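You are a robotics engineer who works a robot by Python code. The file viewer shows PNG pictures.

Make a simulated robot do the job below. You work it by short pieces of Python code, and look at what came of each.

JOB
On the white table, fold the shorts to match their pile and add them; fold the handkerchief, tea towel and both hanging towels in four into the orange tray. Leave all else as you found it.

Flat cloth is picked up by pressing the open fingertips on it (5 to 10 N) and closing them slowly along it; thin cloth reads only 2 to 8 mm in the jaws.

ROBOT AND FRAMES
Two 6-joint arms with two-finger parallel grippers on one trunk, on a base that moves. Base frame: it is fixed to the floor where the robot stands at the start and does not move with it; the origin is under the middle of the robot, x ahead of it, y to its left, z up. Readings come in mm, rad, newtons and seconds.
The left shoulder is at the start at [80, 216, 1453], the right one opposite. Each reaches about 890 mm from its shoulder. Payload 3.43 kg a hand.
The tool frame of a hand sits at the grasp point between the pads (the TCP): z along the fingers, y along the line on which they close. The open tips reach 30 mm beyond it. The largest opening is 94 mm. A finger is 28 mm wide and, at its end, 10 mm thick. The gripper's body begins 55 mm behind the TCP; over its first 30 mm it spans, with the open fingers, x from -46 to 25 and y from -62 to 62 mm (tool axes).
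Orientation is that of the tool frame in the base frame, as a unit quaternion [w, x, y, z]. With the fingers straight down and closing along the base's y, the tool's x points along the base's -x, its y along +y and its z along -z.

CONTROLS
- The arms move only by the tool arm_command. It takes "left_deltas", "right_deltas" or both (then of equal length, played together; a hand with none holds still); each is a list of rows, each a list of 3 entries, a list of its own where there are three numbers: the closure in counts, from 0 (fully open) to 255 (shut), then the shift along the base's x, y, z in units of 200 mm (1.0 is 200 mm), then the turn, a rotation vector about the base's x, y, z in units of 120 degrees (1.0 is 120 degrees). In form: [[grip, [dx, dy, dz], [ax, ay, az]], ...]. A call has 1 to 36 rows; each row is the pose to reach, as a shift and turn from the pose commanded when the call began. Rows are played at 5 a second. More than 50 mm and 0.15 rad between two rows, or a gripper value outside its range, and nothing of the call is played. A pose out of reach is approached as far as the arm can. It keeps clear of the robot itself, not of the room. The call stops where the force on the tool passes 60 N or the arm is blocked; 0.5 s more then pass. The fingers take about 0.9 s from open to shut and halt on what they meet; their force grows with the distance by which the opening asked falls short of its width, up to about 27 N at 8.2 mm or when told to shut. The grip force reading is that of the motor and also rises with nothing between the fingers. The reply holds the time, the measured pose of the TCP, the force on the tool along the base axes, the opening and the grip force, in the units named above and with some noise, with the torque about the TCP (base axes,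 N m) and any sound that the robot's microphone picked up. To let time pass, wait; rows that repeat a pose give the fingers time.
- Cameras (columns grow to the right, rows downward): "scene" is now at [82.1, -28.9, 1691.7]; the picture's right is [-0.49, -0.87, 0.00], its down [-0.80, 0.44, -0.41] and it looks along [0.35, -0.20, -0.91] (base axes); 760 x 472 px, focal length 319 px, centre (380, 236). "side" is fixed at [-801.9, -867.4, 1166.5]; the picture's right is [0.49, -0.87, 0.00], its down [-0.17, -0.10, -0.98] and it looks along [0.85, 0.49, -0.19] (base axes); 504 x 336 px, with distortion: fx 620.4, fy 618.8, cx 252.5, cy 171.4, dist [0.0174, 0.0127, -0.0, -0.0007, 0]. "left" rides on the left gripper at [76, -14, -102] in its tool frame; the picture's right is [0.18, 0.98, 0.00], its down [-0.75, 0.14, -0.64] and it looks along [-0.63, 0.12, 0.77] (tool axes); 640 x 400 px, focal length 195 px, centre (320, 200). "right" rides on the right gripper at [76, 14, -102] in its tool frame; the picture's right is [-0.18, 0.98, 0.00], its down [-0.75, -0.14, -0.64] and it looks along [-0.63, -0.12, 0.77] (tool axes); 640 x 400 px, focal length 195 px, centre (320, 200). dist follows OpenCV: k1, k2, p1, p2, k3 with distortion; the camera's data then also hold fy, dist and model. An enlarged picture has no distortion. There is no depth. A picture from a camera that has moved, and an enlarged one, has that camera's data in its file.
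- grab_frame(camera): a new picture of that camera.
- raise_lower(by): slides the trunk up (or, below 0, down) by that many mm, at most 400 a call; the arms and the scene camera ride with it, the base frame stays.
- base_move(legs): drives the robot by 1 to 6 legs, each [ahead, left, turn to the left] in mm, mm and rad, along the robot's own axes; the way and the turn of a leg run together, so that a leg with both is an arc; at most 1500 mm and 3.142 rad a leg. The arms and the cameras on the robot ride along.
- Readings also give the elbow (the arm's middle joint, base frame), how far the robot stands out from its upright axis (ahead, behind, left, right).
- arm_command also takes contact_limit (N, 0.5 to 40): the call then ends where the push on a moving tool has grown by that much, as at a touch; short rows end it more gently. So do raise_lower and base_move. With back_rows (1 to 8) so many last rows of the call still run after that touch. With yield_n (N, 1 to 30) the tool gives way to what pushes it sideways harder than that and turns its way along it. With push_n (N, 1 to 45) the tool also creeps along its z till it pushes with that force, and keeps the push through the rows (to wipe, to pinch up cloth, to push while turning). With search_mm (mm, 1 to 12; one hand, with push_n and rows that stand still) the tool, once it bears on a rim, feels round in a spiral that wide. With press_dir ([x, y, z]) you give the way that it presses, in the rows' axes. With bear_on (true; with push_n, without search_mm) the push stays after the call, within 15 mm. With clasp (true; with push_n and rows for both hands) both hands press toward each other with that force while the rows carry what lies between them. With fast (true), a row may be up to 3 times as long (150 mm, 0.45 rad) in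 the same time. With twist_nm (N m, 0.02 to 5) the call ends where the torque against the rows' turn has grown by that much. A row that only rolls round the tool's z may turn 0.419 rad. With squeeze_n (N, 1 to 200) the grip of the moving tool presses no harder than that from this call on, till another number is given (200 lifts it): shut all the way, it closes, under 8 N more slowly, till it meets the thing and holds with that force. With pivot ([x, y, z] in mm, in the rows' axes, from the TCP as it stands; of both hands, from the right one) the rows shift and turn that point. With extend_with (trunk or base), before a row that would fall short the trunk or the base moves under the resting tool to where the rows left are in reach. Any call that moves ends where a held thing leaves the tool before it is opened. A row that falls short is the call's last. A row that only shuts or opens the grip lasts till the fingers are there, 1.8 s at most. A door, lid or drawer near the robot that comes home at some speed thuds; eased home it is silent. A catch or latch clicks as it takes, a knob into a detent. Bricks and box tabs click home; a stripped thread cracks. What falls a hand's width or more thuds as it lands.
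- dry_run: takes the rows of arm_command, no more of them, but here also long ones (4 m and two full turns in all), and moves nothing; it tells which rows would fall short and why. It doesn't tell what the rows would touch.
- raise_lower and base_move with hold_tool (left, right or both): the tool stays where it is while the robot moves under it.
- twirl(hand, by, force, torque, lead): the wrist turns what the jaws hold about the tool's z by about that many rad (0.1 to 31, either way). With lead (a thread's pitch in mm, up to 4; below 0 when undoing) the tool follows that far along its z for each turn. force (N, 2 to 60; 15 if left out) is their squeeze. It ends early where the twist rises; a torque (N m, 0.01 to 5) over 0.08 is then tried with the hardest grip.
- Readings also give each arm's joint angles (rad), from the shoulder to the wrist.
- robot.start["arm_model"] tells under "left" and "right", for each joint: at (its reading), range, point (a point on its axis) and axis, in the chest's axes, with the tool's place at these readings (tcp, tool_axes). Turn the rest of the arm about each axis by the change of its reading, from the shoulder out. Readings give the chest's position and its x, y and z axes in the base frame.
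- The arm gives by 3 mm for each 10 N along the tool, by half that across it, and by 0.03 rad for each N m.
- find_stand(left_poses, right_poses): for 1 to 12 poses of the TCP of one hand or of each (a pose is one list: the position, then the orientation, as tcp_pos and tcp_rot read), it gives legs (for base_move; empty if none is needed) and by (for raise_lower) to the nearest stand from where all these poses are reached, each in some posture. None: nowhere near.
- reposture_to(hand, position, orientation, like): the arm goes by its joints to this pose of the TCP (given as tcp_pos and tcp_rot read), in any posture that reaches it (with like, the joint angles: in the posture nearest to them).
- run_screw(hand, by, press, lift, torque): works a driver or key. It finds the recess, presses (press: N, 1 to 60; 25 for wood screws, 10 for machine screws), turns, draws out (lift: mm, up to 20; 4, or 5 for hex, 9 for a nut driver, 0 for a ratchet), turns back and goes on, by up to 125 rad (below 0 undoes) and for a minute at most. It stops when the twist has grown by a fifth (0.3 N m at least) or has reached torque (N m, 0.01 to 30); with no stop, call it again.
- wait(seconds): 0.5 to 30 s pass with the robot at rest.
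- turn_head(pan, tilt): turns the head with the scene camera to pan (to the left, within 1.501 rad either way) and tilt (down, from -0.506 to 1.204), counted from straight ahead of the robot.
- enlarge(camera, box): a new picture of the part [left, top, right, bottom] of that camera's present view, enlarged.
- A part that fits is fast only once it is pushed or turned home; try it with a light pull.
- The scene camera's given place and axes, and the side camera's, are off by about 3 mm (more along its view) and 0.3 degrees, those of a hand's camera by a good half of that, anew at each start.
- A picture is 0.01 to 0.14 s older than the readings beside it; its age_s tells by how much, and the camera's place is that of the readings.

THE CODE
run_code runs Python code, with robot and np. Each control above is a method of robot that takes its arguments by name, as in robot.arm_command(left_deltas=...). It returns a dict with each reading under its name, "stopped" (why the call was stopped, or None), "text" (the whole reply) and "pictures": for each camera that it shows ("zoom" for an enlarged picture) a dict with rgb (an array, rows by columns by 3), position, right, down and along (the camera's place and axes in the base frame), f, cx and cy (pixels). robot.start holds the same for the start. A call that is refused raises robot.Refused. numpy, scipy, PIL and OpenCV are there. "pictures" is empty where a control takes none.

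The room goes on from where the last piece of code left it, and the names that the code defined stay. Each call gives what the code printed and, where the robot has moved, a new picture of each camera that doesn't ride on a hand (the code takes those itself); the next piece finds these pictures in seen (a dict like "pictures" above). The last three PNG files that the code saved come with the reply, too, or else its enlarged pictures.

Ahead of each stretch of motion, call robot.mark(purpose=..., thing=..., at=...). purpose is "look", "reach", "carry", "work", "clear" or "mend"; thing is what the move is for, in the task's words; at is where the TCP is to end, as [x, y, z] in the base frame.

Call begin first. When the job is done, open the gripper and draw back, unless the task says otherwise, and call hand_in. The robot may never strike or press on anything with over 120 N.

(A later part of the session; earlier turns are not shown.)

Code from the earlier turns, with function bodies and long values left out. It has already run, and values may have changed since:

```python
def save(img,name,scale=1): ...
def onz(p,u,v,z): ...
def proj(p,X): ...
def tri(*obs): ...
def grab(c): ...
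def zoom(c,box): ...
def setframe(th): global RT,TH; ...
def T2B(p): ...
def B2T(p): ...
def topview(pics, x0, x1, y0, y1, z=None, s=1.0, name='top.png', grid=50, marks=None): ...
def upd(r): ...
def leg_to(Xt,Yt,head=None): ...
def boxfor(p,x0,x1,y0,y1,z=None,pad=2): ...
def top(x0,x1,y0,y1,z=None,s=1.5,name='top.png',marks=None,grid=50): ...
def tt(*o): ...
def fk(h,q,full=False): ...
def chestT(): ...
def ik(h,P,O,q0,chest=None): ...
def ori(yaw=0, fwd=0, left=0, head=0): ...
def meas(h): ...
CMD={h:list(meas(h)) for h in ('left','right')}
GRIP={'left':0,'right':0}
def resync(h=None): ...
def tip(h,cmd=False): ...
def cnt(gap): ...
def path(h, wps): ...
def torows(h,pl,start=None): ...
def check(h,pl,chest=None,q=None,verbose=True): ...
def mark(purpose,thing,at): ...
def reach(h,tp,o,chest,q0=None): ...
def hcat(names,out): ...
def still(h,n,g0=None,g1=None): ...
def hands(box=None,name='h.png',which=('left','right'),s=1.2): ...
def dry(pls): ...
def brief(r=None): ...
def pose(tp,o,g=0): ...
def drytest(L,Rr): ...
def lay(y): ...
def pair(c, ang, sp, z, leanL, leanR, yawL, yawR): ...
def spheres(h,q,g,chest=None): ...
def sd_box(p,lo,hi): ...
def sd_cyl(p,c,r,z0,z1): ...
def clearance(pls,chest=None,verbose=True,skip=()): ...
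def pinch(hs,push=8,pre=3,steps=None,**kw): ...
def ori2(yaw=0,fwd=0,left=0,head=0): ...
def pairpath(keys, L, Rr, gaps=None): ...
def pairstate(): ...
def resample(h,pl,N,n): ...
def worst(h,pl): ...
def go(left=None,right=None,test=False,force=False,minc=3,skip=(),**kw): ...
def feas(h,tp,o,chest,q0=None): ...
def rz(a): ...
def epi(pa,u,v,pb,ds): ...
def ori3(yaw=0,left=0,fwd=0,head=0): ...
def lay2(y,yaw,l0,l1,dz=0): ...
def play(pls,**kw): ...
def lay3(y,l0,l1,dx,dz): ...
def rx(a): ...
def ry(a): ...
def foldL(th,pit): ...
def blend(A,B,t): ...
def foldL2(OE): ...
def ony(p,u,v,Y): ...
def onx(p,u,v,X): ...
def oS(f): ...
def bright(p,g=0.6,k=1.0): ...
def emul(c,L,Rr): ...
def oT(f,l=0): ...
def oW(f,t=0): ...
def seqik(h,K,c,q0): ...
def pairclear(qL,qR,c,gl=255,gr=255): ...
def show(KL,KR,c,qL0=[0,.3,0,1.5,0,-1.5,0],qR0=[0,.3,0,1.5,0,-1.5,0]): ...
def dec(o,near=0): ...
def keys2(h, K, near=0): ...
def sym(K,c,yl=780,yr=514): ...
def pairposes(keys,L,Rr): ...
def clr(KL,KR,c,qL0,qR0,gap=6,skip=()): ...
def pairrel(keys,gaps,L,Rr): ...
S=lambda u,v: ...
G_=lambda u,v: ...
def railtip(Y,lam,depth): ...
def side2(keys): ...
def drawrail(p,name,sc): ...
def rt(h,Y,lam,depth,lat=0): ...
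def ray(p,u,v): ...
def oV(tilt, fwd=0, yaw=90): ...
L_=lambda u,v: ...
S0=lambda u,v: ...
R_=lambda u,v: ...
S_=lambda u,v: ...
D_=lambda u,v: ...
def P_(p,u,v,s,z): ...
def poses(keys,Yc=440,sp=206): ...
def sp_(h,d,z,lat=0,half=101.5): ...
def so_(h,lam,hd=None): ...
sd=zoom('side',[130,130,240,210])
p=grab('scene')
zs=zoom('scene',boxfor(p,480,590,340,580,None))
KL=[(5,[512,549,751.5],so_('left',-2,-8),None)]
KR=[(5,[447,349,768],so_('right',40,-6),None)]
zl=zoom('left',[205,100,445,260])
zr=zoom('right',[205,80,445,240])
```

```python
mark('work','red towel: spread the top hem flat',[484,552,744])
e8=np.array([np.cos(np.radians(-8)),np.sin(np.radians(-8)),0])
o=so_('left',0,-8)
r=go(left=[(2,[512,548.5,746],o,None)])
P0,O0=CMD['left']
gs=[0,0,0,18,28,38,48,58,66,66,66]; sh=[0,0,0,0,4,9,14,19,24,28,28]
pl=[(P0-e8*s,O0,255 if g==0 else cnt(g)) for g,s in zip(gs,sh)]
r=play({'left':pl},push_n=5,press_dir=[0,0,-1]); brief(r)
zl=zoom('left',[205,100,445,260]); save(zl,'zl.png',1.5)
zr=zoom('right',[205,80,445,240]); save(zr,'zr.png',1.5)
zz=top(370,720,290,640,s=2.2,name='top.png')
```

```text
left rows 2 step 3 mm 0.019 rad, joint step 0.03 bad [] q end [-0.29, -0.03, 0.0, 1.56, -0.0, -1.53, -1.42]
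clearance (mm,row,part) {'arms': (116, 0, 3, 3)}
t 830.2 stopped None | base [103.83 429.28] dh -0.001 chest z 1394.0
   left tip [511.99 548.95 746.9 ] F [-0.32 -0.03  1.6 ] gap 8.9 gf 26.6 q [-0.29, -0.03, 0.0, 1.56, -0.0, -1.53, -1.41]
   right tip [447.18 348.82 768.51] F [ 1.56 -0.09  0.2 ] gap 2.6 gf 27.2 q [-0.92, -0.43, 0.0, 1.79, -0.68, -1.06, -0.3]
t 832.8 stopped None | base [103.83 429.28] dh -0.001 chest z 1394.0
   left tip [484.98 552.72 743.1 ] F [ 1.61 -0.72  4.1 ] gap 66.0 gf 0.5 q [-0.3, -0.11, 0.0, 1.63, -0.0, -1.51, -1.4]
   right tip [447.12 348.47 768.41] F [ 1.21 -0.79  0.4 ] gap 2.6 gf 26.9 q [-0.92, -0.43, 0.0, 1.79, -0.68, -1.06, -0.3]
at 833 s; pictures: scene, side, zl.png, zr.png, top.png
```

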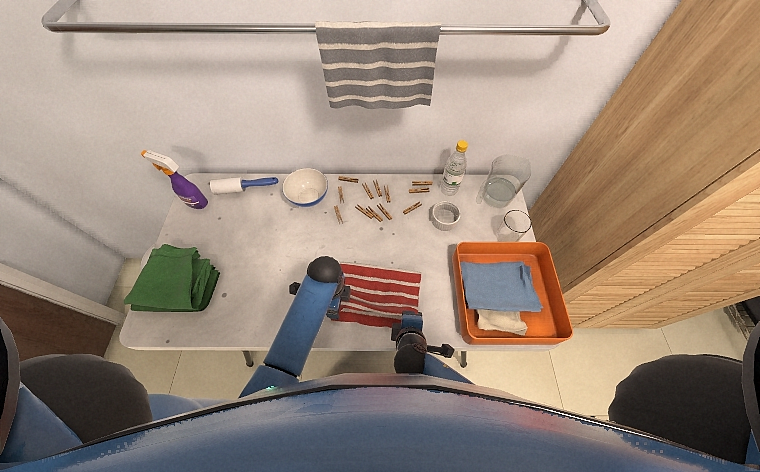

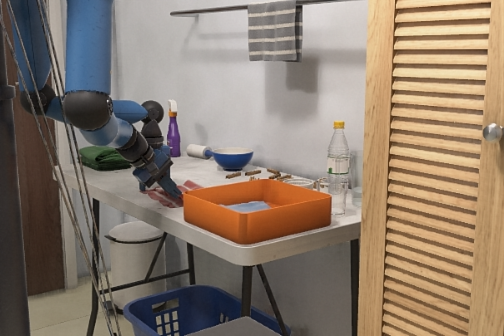

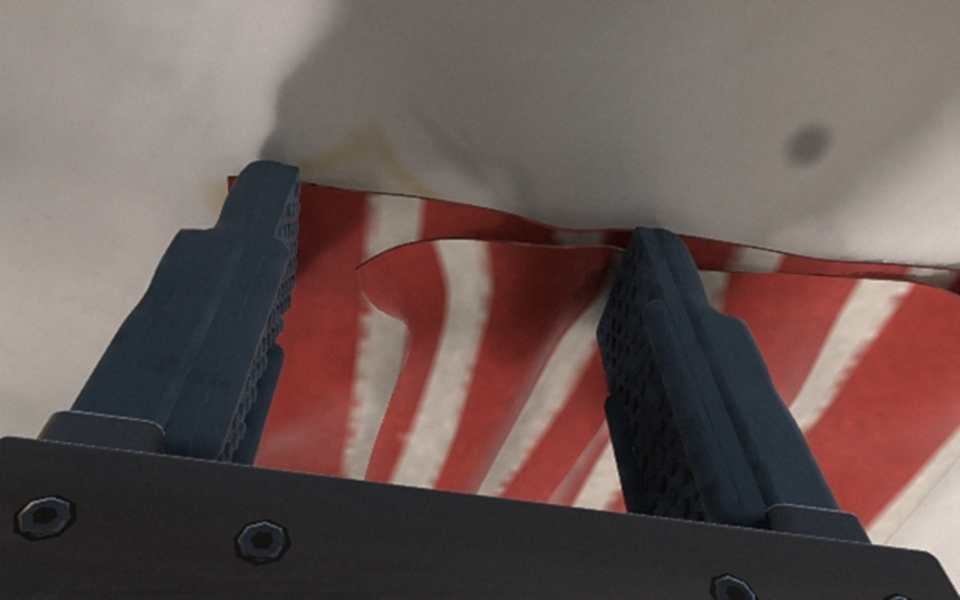

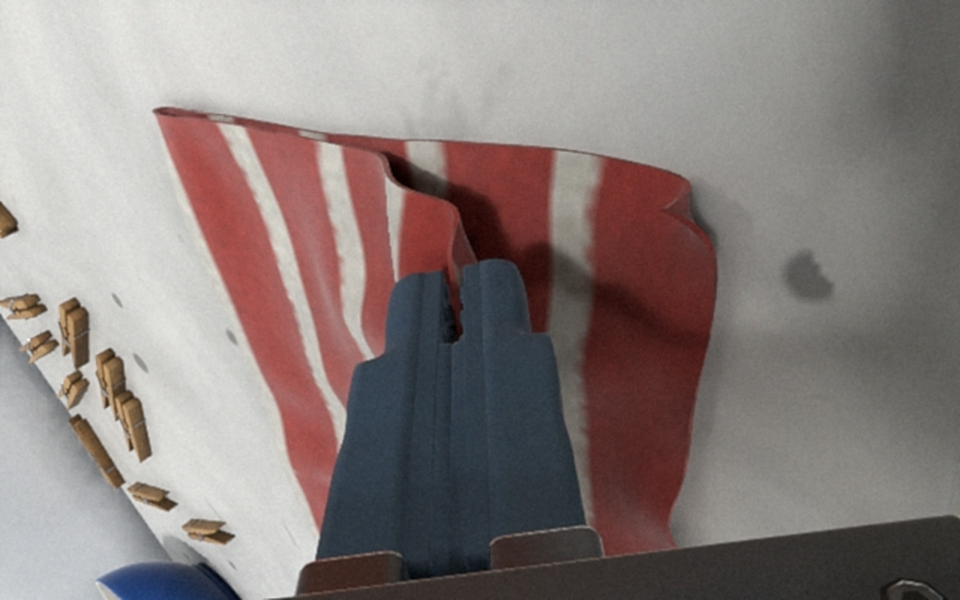

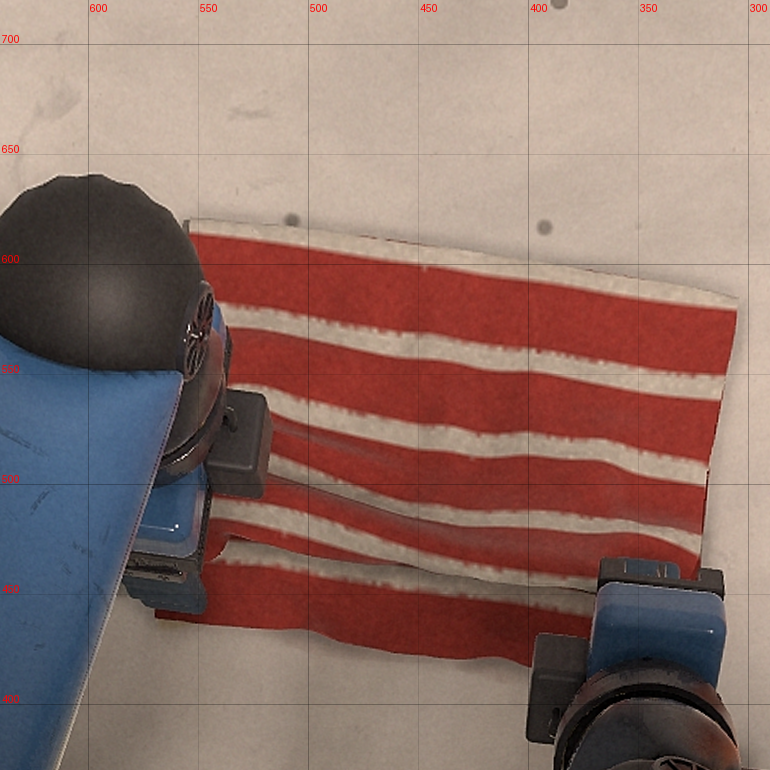

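```python
for nm,(u,v) in dict(corner=(355,268),notch=(408,322),s1=(462,238),edge=(600,246),bcorner=(228,177)).items():
    print(nm,[P_(zl,u,v,1.5,z)[:2] for z in (745,750,755,760,765)])
mark('mend','red towel: take the top ply by its left corner',[478,546,748])
r=go(left=[(2,[485,552,762],so_('left',0,-8),62),(2,[478,548,772],so_('left',0,-8),40)])
zl2=zoom('left',[205,100,445,260]); save(zl2,'zl.png',1.5)
zz=top(370,720,290,640,s=2.2,name='top.png')
```

```text
corner [array([463., 550.]), array([464., 554.]), array([464., 557.]), array([465., 560.]), array([466., 563.])]
notch [array([474., 537.]), array([474., 541.]), array([474., 544.]), array([475., 548.]), array([475., 552.])]
s1 [array([485., 558.]), array([485., 561.]), array([484., 564.]), array([484., 567.]), array([484., 570.])]
edge [array([513., 558.]), array([512., 560.]), array([510., 563.]), array([509., 566.]), array([508., 569.])]
bcorner [array([440., 569.]), array([442., 572.]), array([443., 574.]), array([445., 577.]), array([446., 579.])]
left rows 4 step 11 mm 0.007 rad, joint step 0.04 bad [] q end [-0.33, -0.12, 0.0, 1.74, -0.0, -1.62, -1.39]
clearance (mm,row,part) {'arms': (108, 3, 3, 3)}
t 834.1 stopped None | base [103.83 429.28] dh -0.001 chest z 1393.9
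   left tip [476.96 547.86 770.7 ] F [ 1.22  0.96 -0.9 ] gap 39.6 gf 0.0 q [-0.32, -0.12, 0.0, 1.73, 0.0, -1.62, -1.39]
   right tip [447.09 348.58 768.45] F [ 1.3  -0.75  0.5 ] gap 2.6 gf 27.2 q [-0.92, -0.43, 0.0, 1.79, -0.68, -1.06, -0.3]
at 834 s; pictures: scene, side, zl.png, top.png
```

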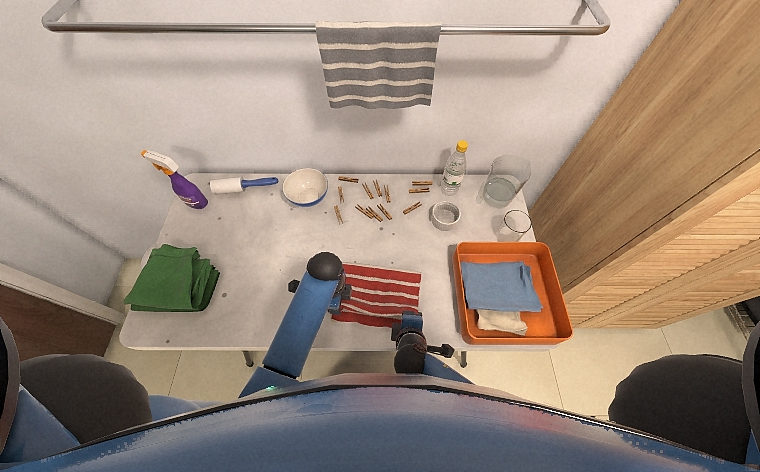

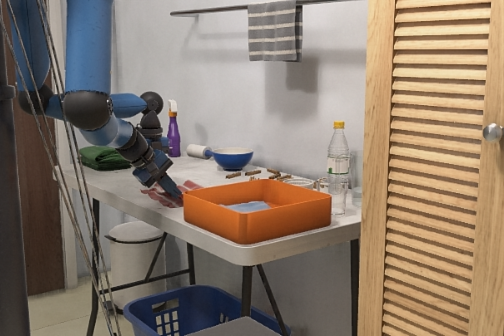

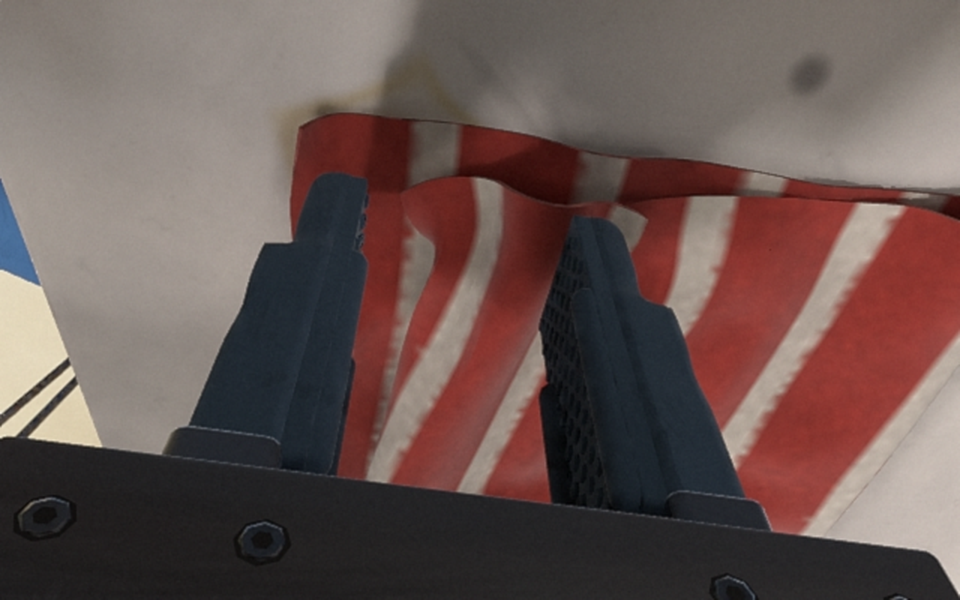

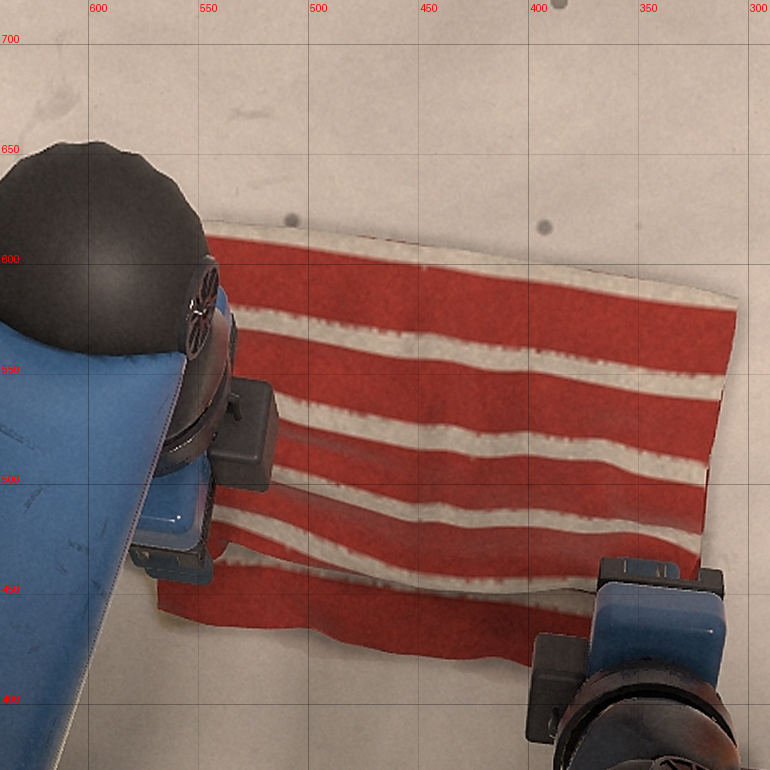

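```python
print('corner',tt((zl,355/1.5,268/1.5),(zl2,400/1.5,195/1.5)))
print('notch',tt((zl,408/1.5,322/1.5),(zl2,434/1.5,250/1.5)))
print('s1',tt((zl,462/1.5,238/1.5),(zl2,486/1.5,178/1.5)))
print('b s1',tt((zl,395/1.5,195/1.5),(zl2,436/1.5,121/1.5)))
for nm,(u,v) in dict(corner=(400,195),notch=(434,250),s1=(486,178),valley=(560,205),s2=(630,210)).items():
    print(nm,[P_(zl2,u,v,1.5,z)[:2] for z in (745,750,755,760,765)])
```

```text
corner (array([461.26, 541.47, 730.56]), [0.1, 0.1])
notch (array([471.48, 520.67, 721.9 ]), [1.6, 1.6])
s1 (array([485.54, 531.54, 697.07]), [1.2, 1.2])
b s1 (array([470.58, 563.1 , 736.69]), [0.4, 0.4])
corner [array([462., 549.]), array([463., 551.]), array([463., 554.]), array([464., 556.]), array([464., 558.])]
notch [array([471., 534.]), array([471., 537.]), array([471., 540.]), array([471., 543.]), array([471., 546.])]
s1 [array([482., 554.]), array([482., 556.]), array([482., 558.]), array([481., 561.]), array([481., 563.])]
valley [array([500., 548.]), array([499., 550.]), array([498., 553.]), array([497., 555.]), array([497., 558.])]
s2 [array([516., 547.]), array([515., 550.]), array([514., 552.]), array([513., 555.]), array([511., 557.])]
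at 834 s; pictures: none, as the robot has not moved
```

```python
o=so_('left',-3,-8)
r=go(left=[(3,[474,552.5,747.2],o,38),(5,[463,554,747],o,10),(2,[461,554.3,747],o,0)])
zl=zoom('left',[205,100,445,260]); save(zl,'zl.png',1.5)
```

```text
left rows 10 step 11 mm 0.015 rad, joint step 0.05 bad [] q end [-0.32, -0.13, 0.0, 1.66, 0.01, -1.59, -1.39]
clearance (mm,row,part) {'arms': (110, 0, 3, 3)}
t 841.0 stopped None | base [103.83 429.28] dh -0.001 chest z 1393.9
   left tip [461.13 554.13 746.94] F [ 1.92  0.6  -1.6 ] gap 3.6 gf 2.9 q [-0.31, -0.13, 0.0, 1.67, 0.01, -1.59, -1.39]
   right tip [447.18 348.62 768.35] F [ 1.21 -0.79  0.3 ] gap 2.6 gf 26.7 q [-0.92, -0.43, 0.0, 1.79, -0.68, -1.06, -0.3]
at 841 s; pictures: scene, side, zl.png
```

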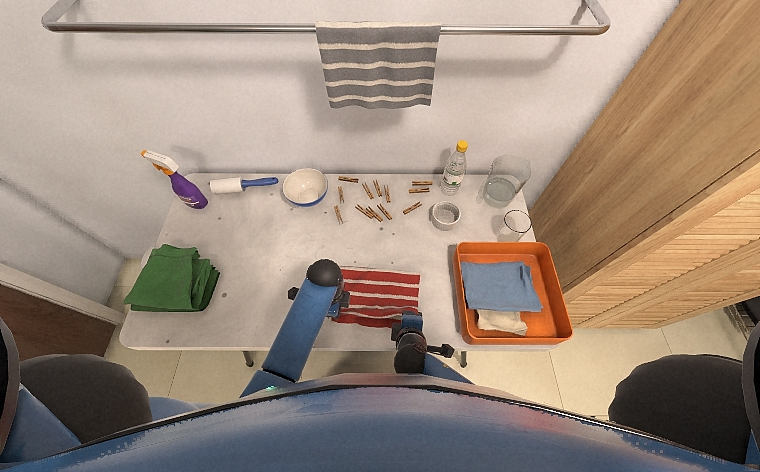

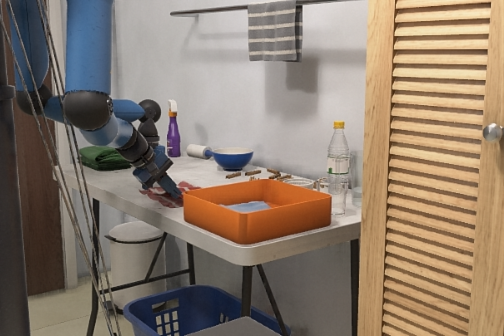

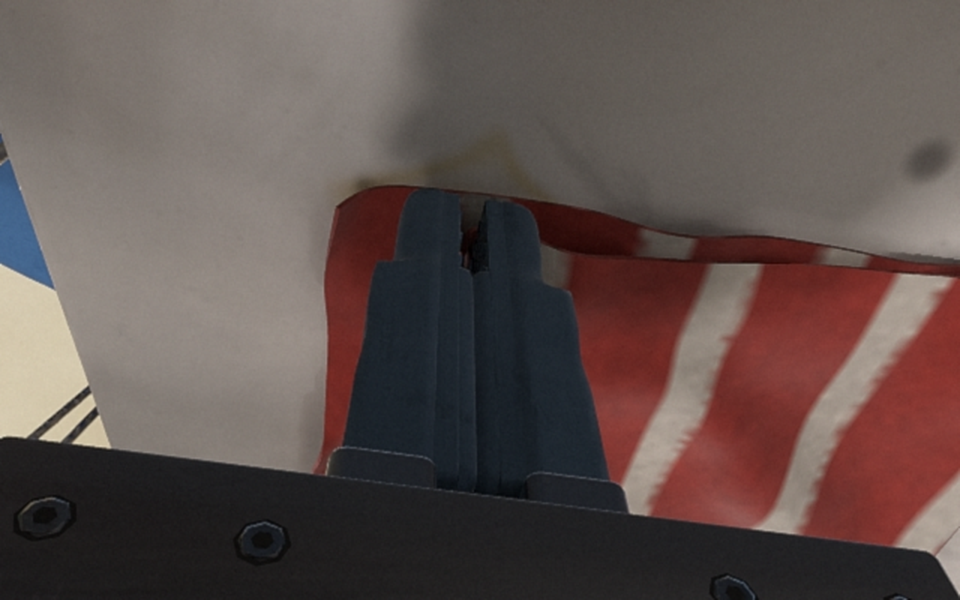

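```python
rr=robot.grab_frame(camera='left'); print({k:v for k,v in rr.items() if 'grip' in k or 'open' in k})
print(GRIP)
mark('mend','red towel: lift the top hem to unroll it',[462,556,795])
KL=[(2,[462,554.5,757],so_('left',0,-8),0),(4,[463,556,797],so_('left',22,-8),0)]
KR=[(2,[448,348.5,772],so_('right',40,-6),None),(4,[454,346,797],so_('right',38,-6),None)]
r=go(left=KL,right=KR)
H=hands([130,50,510,290],name='h.png',s=1.3)
zz=top(370,720,290,640,s=2.2,name='top.png')
sd=zoom('side',[130,130,240,210]); save(sd,'sd.png',1.8)
```

```text
{}
{'left': np.float64(255.0), 'right': np.float64(255.0)}
left rows 6 step 12 mm 0.096 rad, joint step 0.09 bad [] q end [-0.39, -0.41, 0.0, 1.99, -0.1, -1.22, -1.3]
right rows 6 step 9 mm 0.009 rad, joint step 0.04 bad [] q end [-0.85, -0.44, 0.0, 1.91, -0.59, -1.12, -0.45]
clearance (mm,row,part) {'arms': (114, 1, 3, 3)}
t 842.8 stopped None | base [103.83 429.28] dh -0.001 chest z 1393.9
   left tip [462.86 556.05 797.  ] F [ 0.95 -1.44 -2.  ] gap 3.6 gf 3.1 q [-0.39, -0.41, 0.0, 2.0, -0.1, -1.21, -1.31]
   right tip [453.04 346.81 796.43] F [ 1.26  0.1  -2.3 ] gap 2.6 gf 26.9 q [-0.86, -0.44, 0.0, 1.91, -0.6, -1.12, -0.44]
at 843 s; pictures: scene, side, h.png, top.png, sd.png
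```

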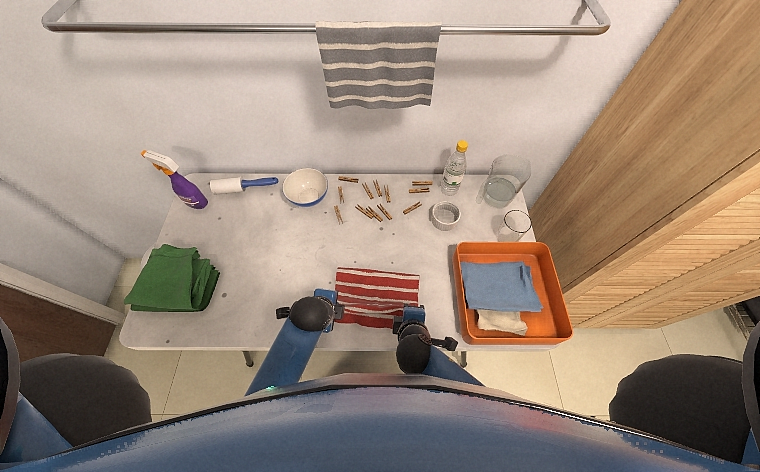

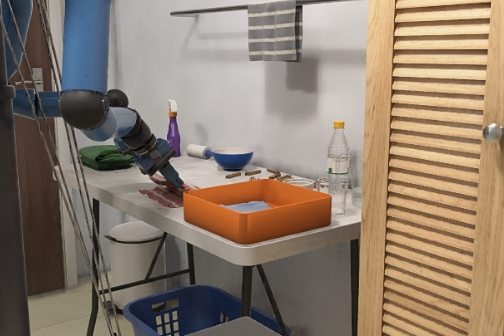

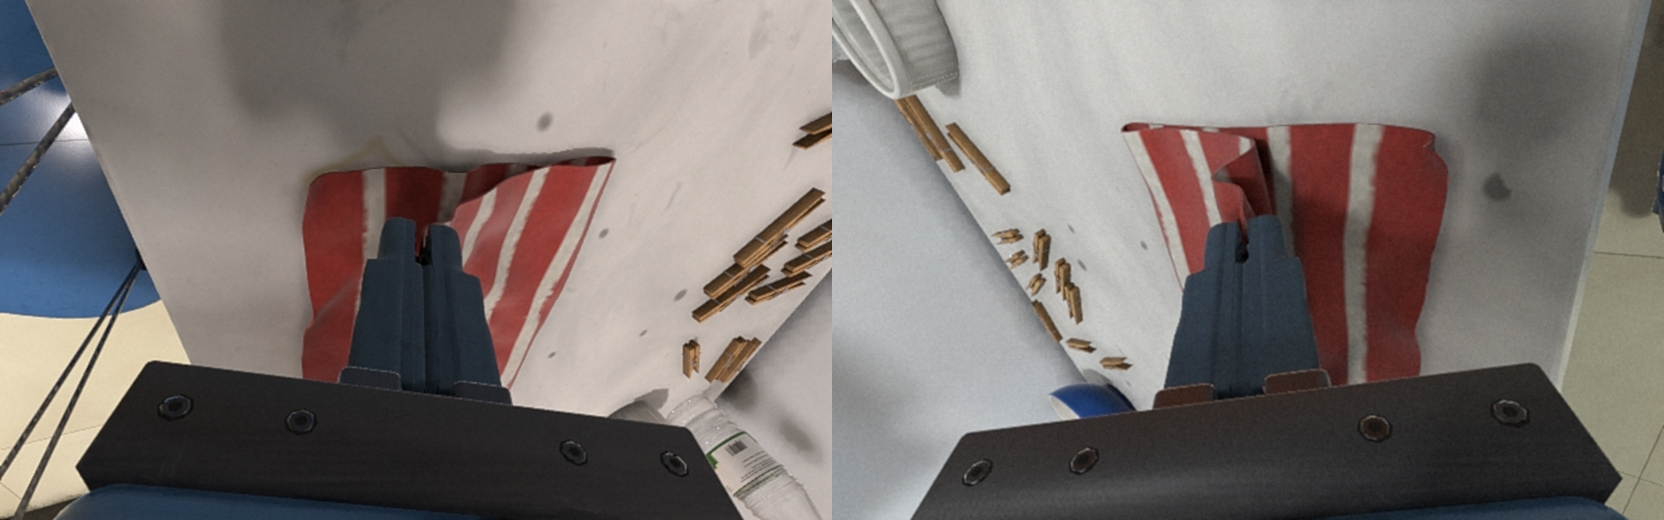

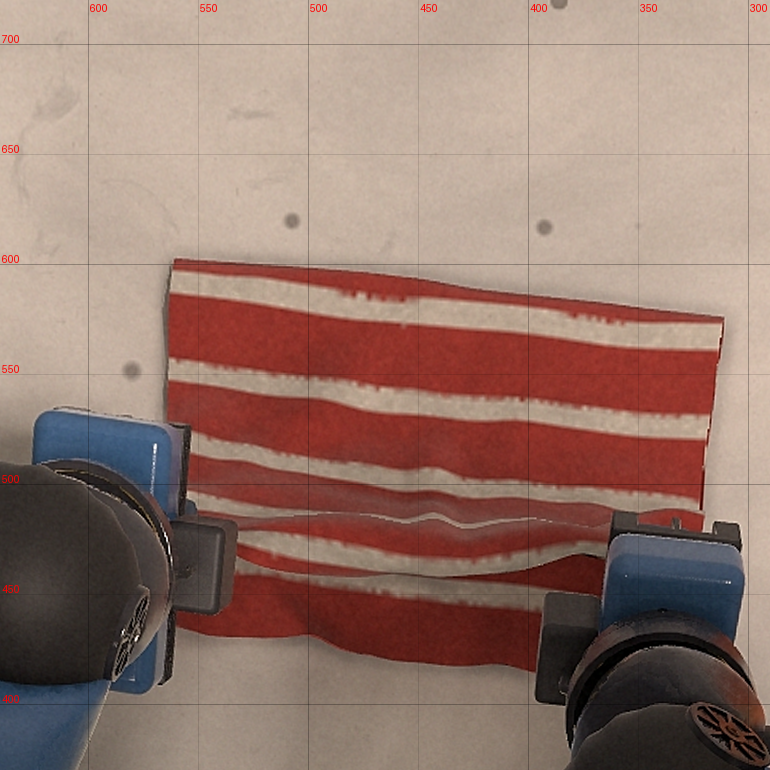

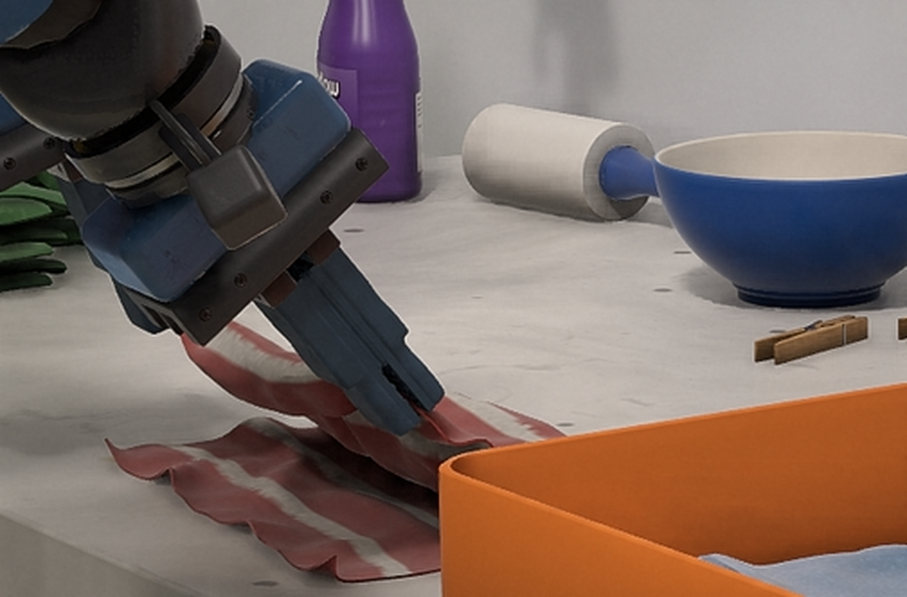

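```python
print(tip('left'),tip('right'),GRIP)
def sk(keys,Yc=446,sp=206,dzl=0):
    KL=[(n,[x+dx,Yc+sp/2,z+dzl],ori2(-90,l,0,0),None) for n,x,z,l,dx in keys]
    KR=[(n,[x,Yc-sp/2,z],ori2(90,l,0,0),None) for n,x,z,l,dx in keys]
    return KL,KR
UP=[(4,520,880,34,6),(4,588,985,40,3),(3,632,1058,47,0),(3,668,1096,49,0),(6,730,1098,47,0)]
DN=[(3,715,1070,45,0),(3,672,1030,42,0),(5,560,930,32,0),(4,462,845,20,0),(4,385,790,8,0),(2,378,775,2,0),(3,398,752,-6,0)]
KL,KR=sk(UP+DN)
pl={'left':path('left',KL),'right':path('right',KR)}
for h in pl: check(h,pl[h])
print(clearance(pl))
d=dry({h:v[1::2] for h,v in pl.items()}); print(d['text'])
```

```text
[462.86 556.05 797.  ] [453.04 346.81 796.43] {'left': np.float64(255.0), 'right': np.float64(255.0)}
left rows 44 step 33 mm 0.063 rad, joint step 0.07 bad [] q end [-0.39, -0.26, 0.0, 1.79, 0.04, -1.63, -1.18]
right rows 44 step 33 mm 0.052 rad, joint step 0.16 bad [] q end [-0.48, -0.23, 0.0, 1.77, 0.05, -1.63, -1.09]
clearance (mm,row,part) {'arms': (112, 43, 3, 3)}
39
every row is in reach
at 843 s; pictures: scene, side
```

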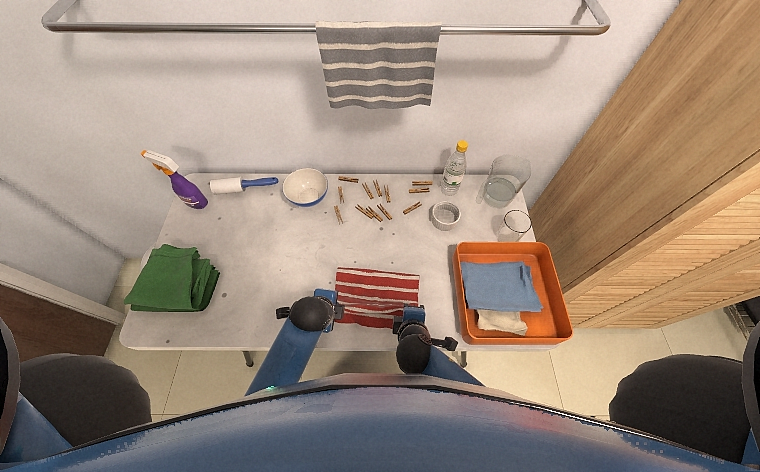

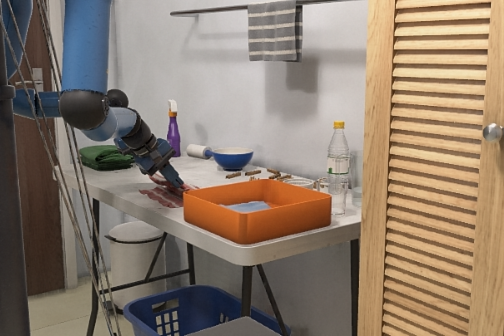

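```python
mark('mend','red towel: lift it by the top hem to spread it flat',[730,549,1098])
pU={'left':path('left',KL[:5]),'right':path('right',KR[:5])}
r=go(left=pU['left'][:4],right=pU['right'][:4],squeeze_n=26)
print(r['text'])
```

```text
left rows 4 step 26 mm 0.063 rad, joint step 0.05 bad [] q end [-0.44, -0.33, 0.0, 2.13, -0.25, -1.26, -1.12]
right rows 4 step 29 mm 0.032 rad, joint step 0.16 bad [] q end [-0.55, -0.31, 0.0, 2.12, -0.31, -1.29, -1.01]
clearance (mm,row,part) {'arms': (112, 2, 3, 3)}
t 844.2 stopped None | base [103.83 429.28] dh -0.001 chest z 1393.9
   left tip [525.75 549.47 879.78] F [1.01 0.43 0.7 ] gap 3.6 gf 2.9 q [-0.43, -0.34, 0.0, 2.13, -0.25, -1.26, -1.12]
   right tip [520.32 342.84 880.64] F [ 1.1  -1.05 -1.8 ] gap 2.6 gf 27.0 q [-0.55, -0.31, 0.0, 2.12, -0.3, -1.29, -1.02]
time_s: 844.2
left_tcp_pos: [684.3, 304.6, 904.7]
left_tcp_rot: [0.243, 0.798, 0.527, 0.16]
left_force: [1.1, 0.0, 0.7]
left_torque: [0.17, 0.21, -0.03]
left_finger_gap: 3.6
left_finger_force: 2.9
left_joint angles: [-0.431, -0.337, 0.0, 2.135, -0.25, -1.262, -1.122]
left_elbow: [367.0, 586.0, 1040.0]
right_tcp_pos: [597.8, 116.7, 905.5]
right_tcp_rot: [0.163, -0.527, 0.798, -0.243]
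right_force: [0.6, -1.4, -1.8]
right_torque: [0.29, -0.17, 0.3]
right_finger_gap: 2.6
right_finger_force: 27.0
right_joint angles: [-0.548, -0.309, 0.0, 2.115, -0.302, -1.293, -1.021]
right_elbow: [178.0, 117.0, 1038.0]
left joints allow a turn about the tool's z of: [1.745, -4.014]
right joints allow a turn about the tool's z of: [4.014, -1.92]
trunk travel left (down, up): [-725.0, 115.0]
robot x, y, heading: [264.5, 353.7, -0.406]
stands out: [430.0, 380.0, 360.0, 350.0]
chest position: [264.6, 356.9, 1393.9]
chest axes: [[0.9176, -0.3974, 0.0001], [0.3974, 0.9176, 0.0], [-0.0001, 0.0, 1.0]]
head pan, tilt: [0.0, 1.052]
at 844 s; pictures: scene, side
```

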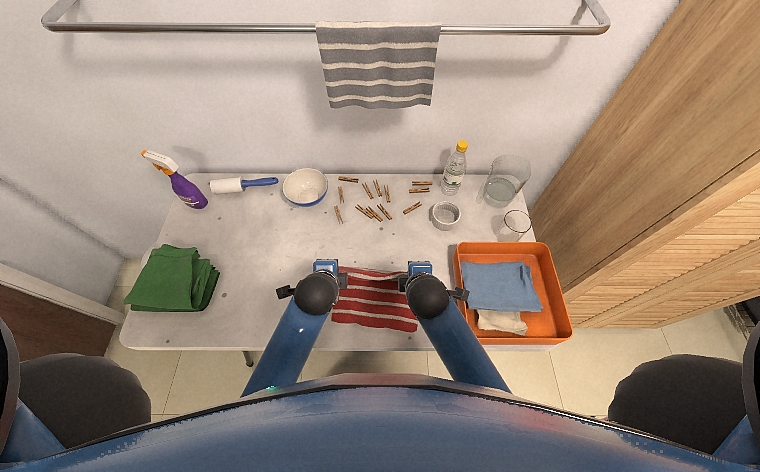

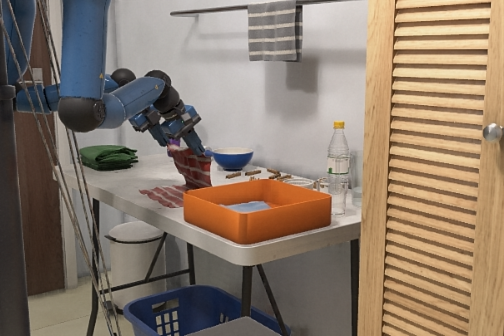

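```python
r=go(left=pU['left'][4:],right=pU['right'][4:],squeeze_n=200)
H=hands(None,name='h.png',s=1.3)
sd=zoom('side',[150,40,290,200]); save(sd,'sd.png',1.9)
p=grab('scene'); zs=zoom('scene',[290,110,470,260]); save(zs,'zs.png',1.4)
```

```text
left rows 16 step 31 mm 0.041 rad, joint step 0.05 bad [] q end [-0.26, 0.29, 0.0, 2.07, -0.19, -1.56, -1.39]
right rows 16 step 31 mm 0.041 rad, joint step 0.05 bad [] q end [-0.32, 0.31, 0.0, 2.05, -0.24, -1.56, -1.34]
clearance (mm,row,part) {'arms': (112, 15, 3, 3)}
t 849.2 stopped None | base [103.83 429.28] dh -0.001 chest z 1393.9
   left tip [ 730.73  548.58 1098.24] F [1.76 0.97 1.1 ] gap 3.6 gf 3.6 q [-0.26, 0.29, 0.0, 2.08, -0.2, -1.57, -1.39]
   right tip [ 729.53  343.21 1097.8 ] F [ 2.25 -0.67  0.5 ] gap 2.4 gf 27.2 q [-0.33, 0.31, 0.0, 2.05, -0.24, -1.57, -1.34]
at 850 s; pictures: scene, side, h.png, sd.png, zs.png
```

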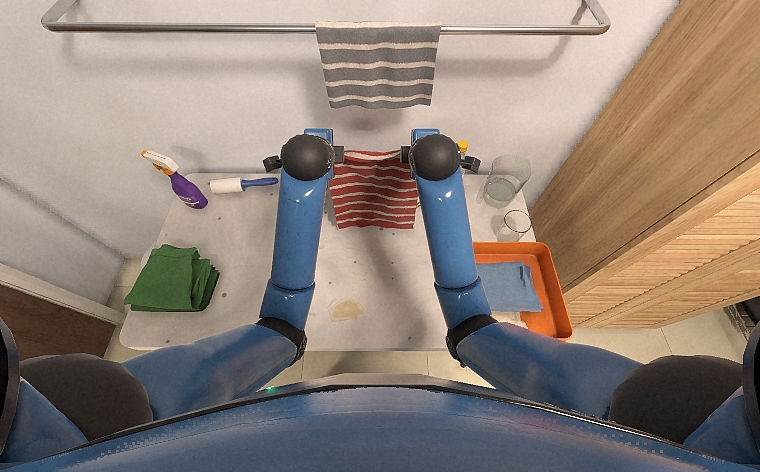

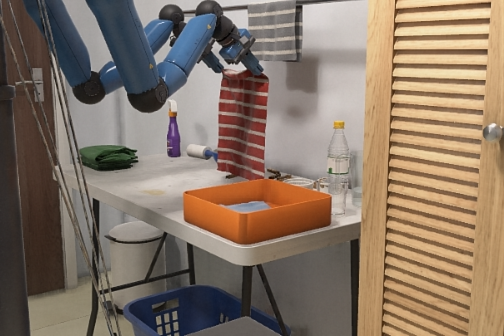

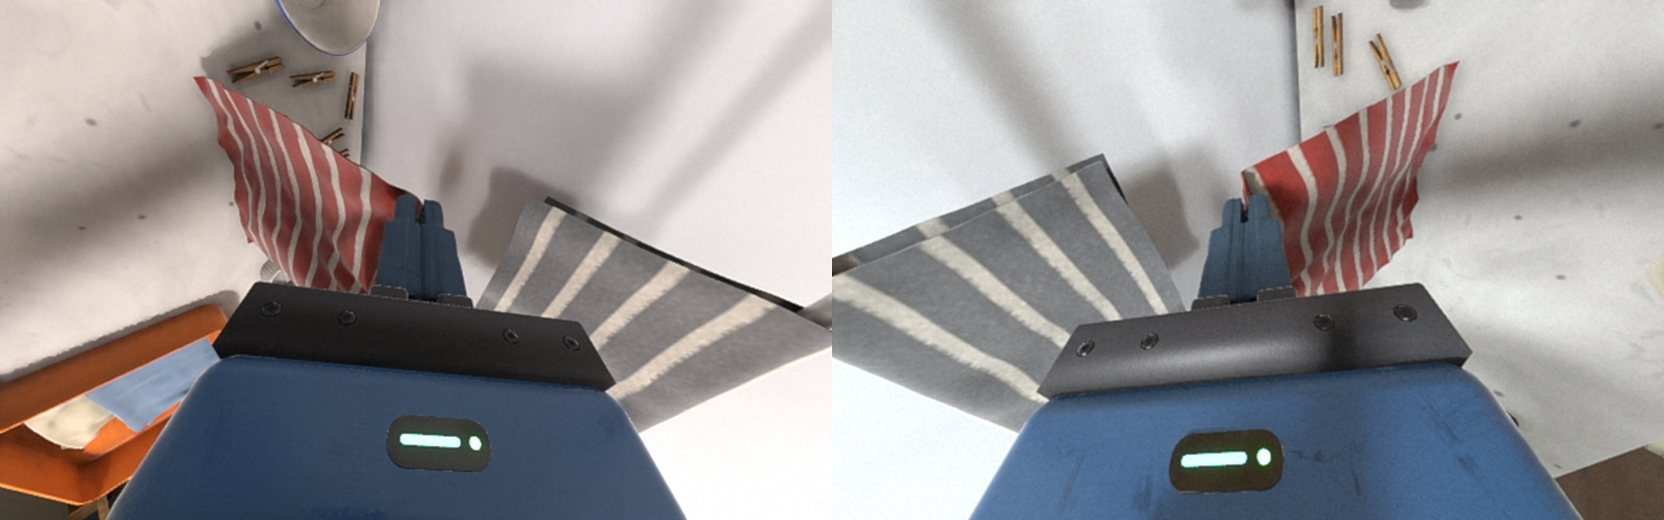

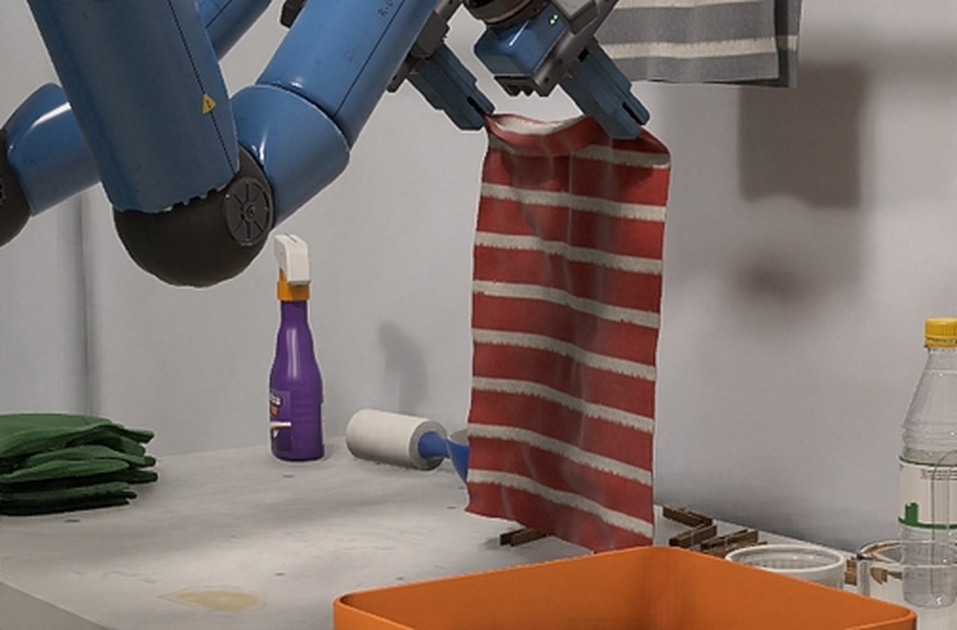

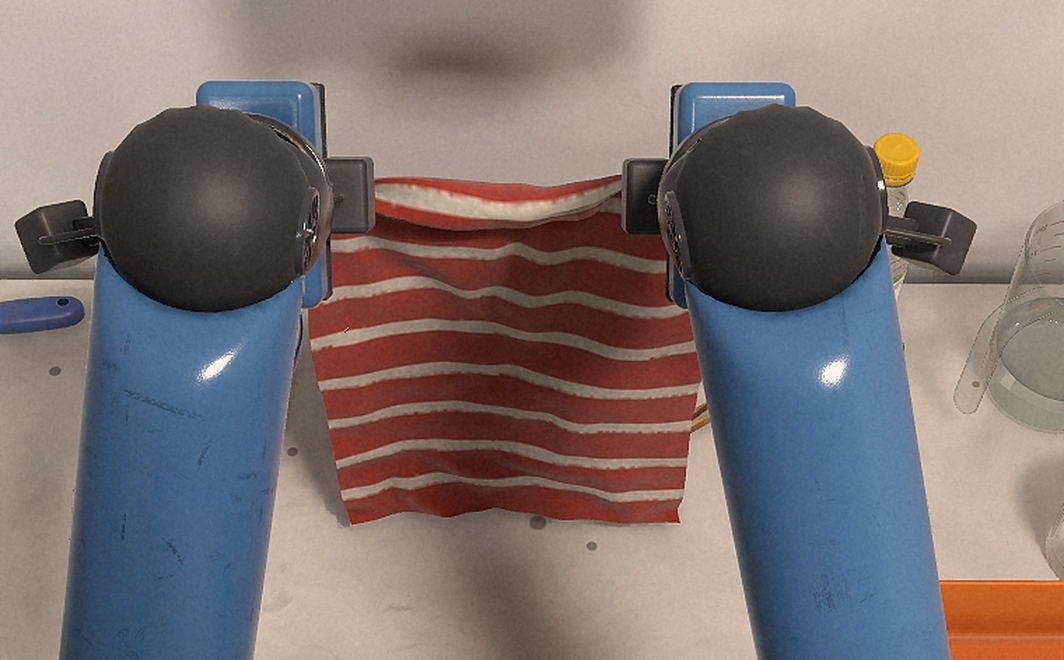

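```python
mark('mend','red towel: spread it flat on the table',[366,549,785])
DN=[(3,716,1072,45,0),(3,674,1036,42,0),(5,560,936,32,0),(4,458,850,20,0),(4,366,786,4,0)]
KL,KR=sk(DN)
r=go(left=KL,right=KR)
if r:
    zz=top(330,780,290,620,s=1.8,name='top.png')
    H=hands([60,20,580,345],name='h.png',s=1.3)
    sd=zoom('side',[110,130,260,230]); save(sd,'sd.png',1.8)
```

```text
left rows 19 step 33 mm 0.070 rad, joint step 0.07 bad [] q end [-0.54, -0.45, 0.0, 2.04, -0.04, -1.53, -1.03]
right rows 19 step 33 mm 0.070 rad, joint step 0.06 bad [] q end [-0.65, -0.41, 0.0, 2.01, -0.04, -1.55, -0.92]
clearance (mm,row,part) {'arms': (111, 0, 3, 3)}
t 854.6 stopped None | base [103.83 429.28] dh -0.001 chest z 1393.9
   left tip [365.42 549.8  786.66] F [3.27 0.75 0.2 ] gap 3.6 gf 3.0 q [-0.53, -0.45, 0.0, 2.04, -0.03, -1.54, -1.04]
   right tip [365.54 342.69 786.57] F [ 1.68 -1.13 -1.5 ] gap 2.6 gf 26.5 q [-0.65, -0.4, 0.0, 2.01, -0.04, -1.56, -0.92]
at 855 s; pictures: scene, side, top.png, h.png, sd.png
```

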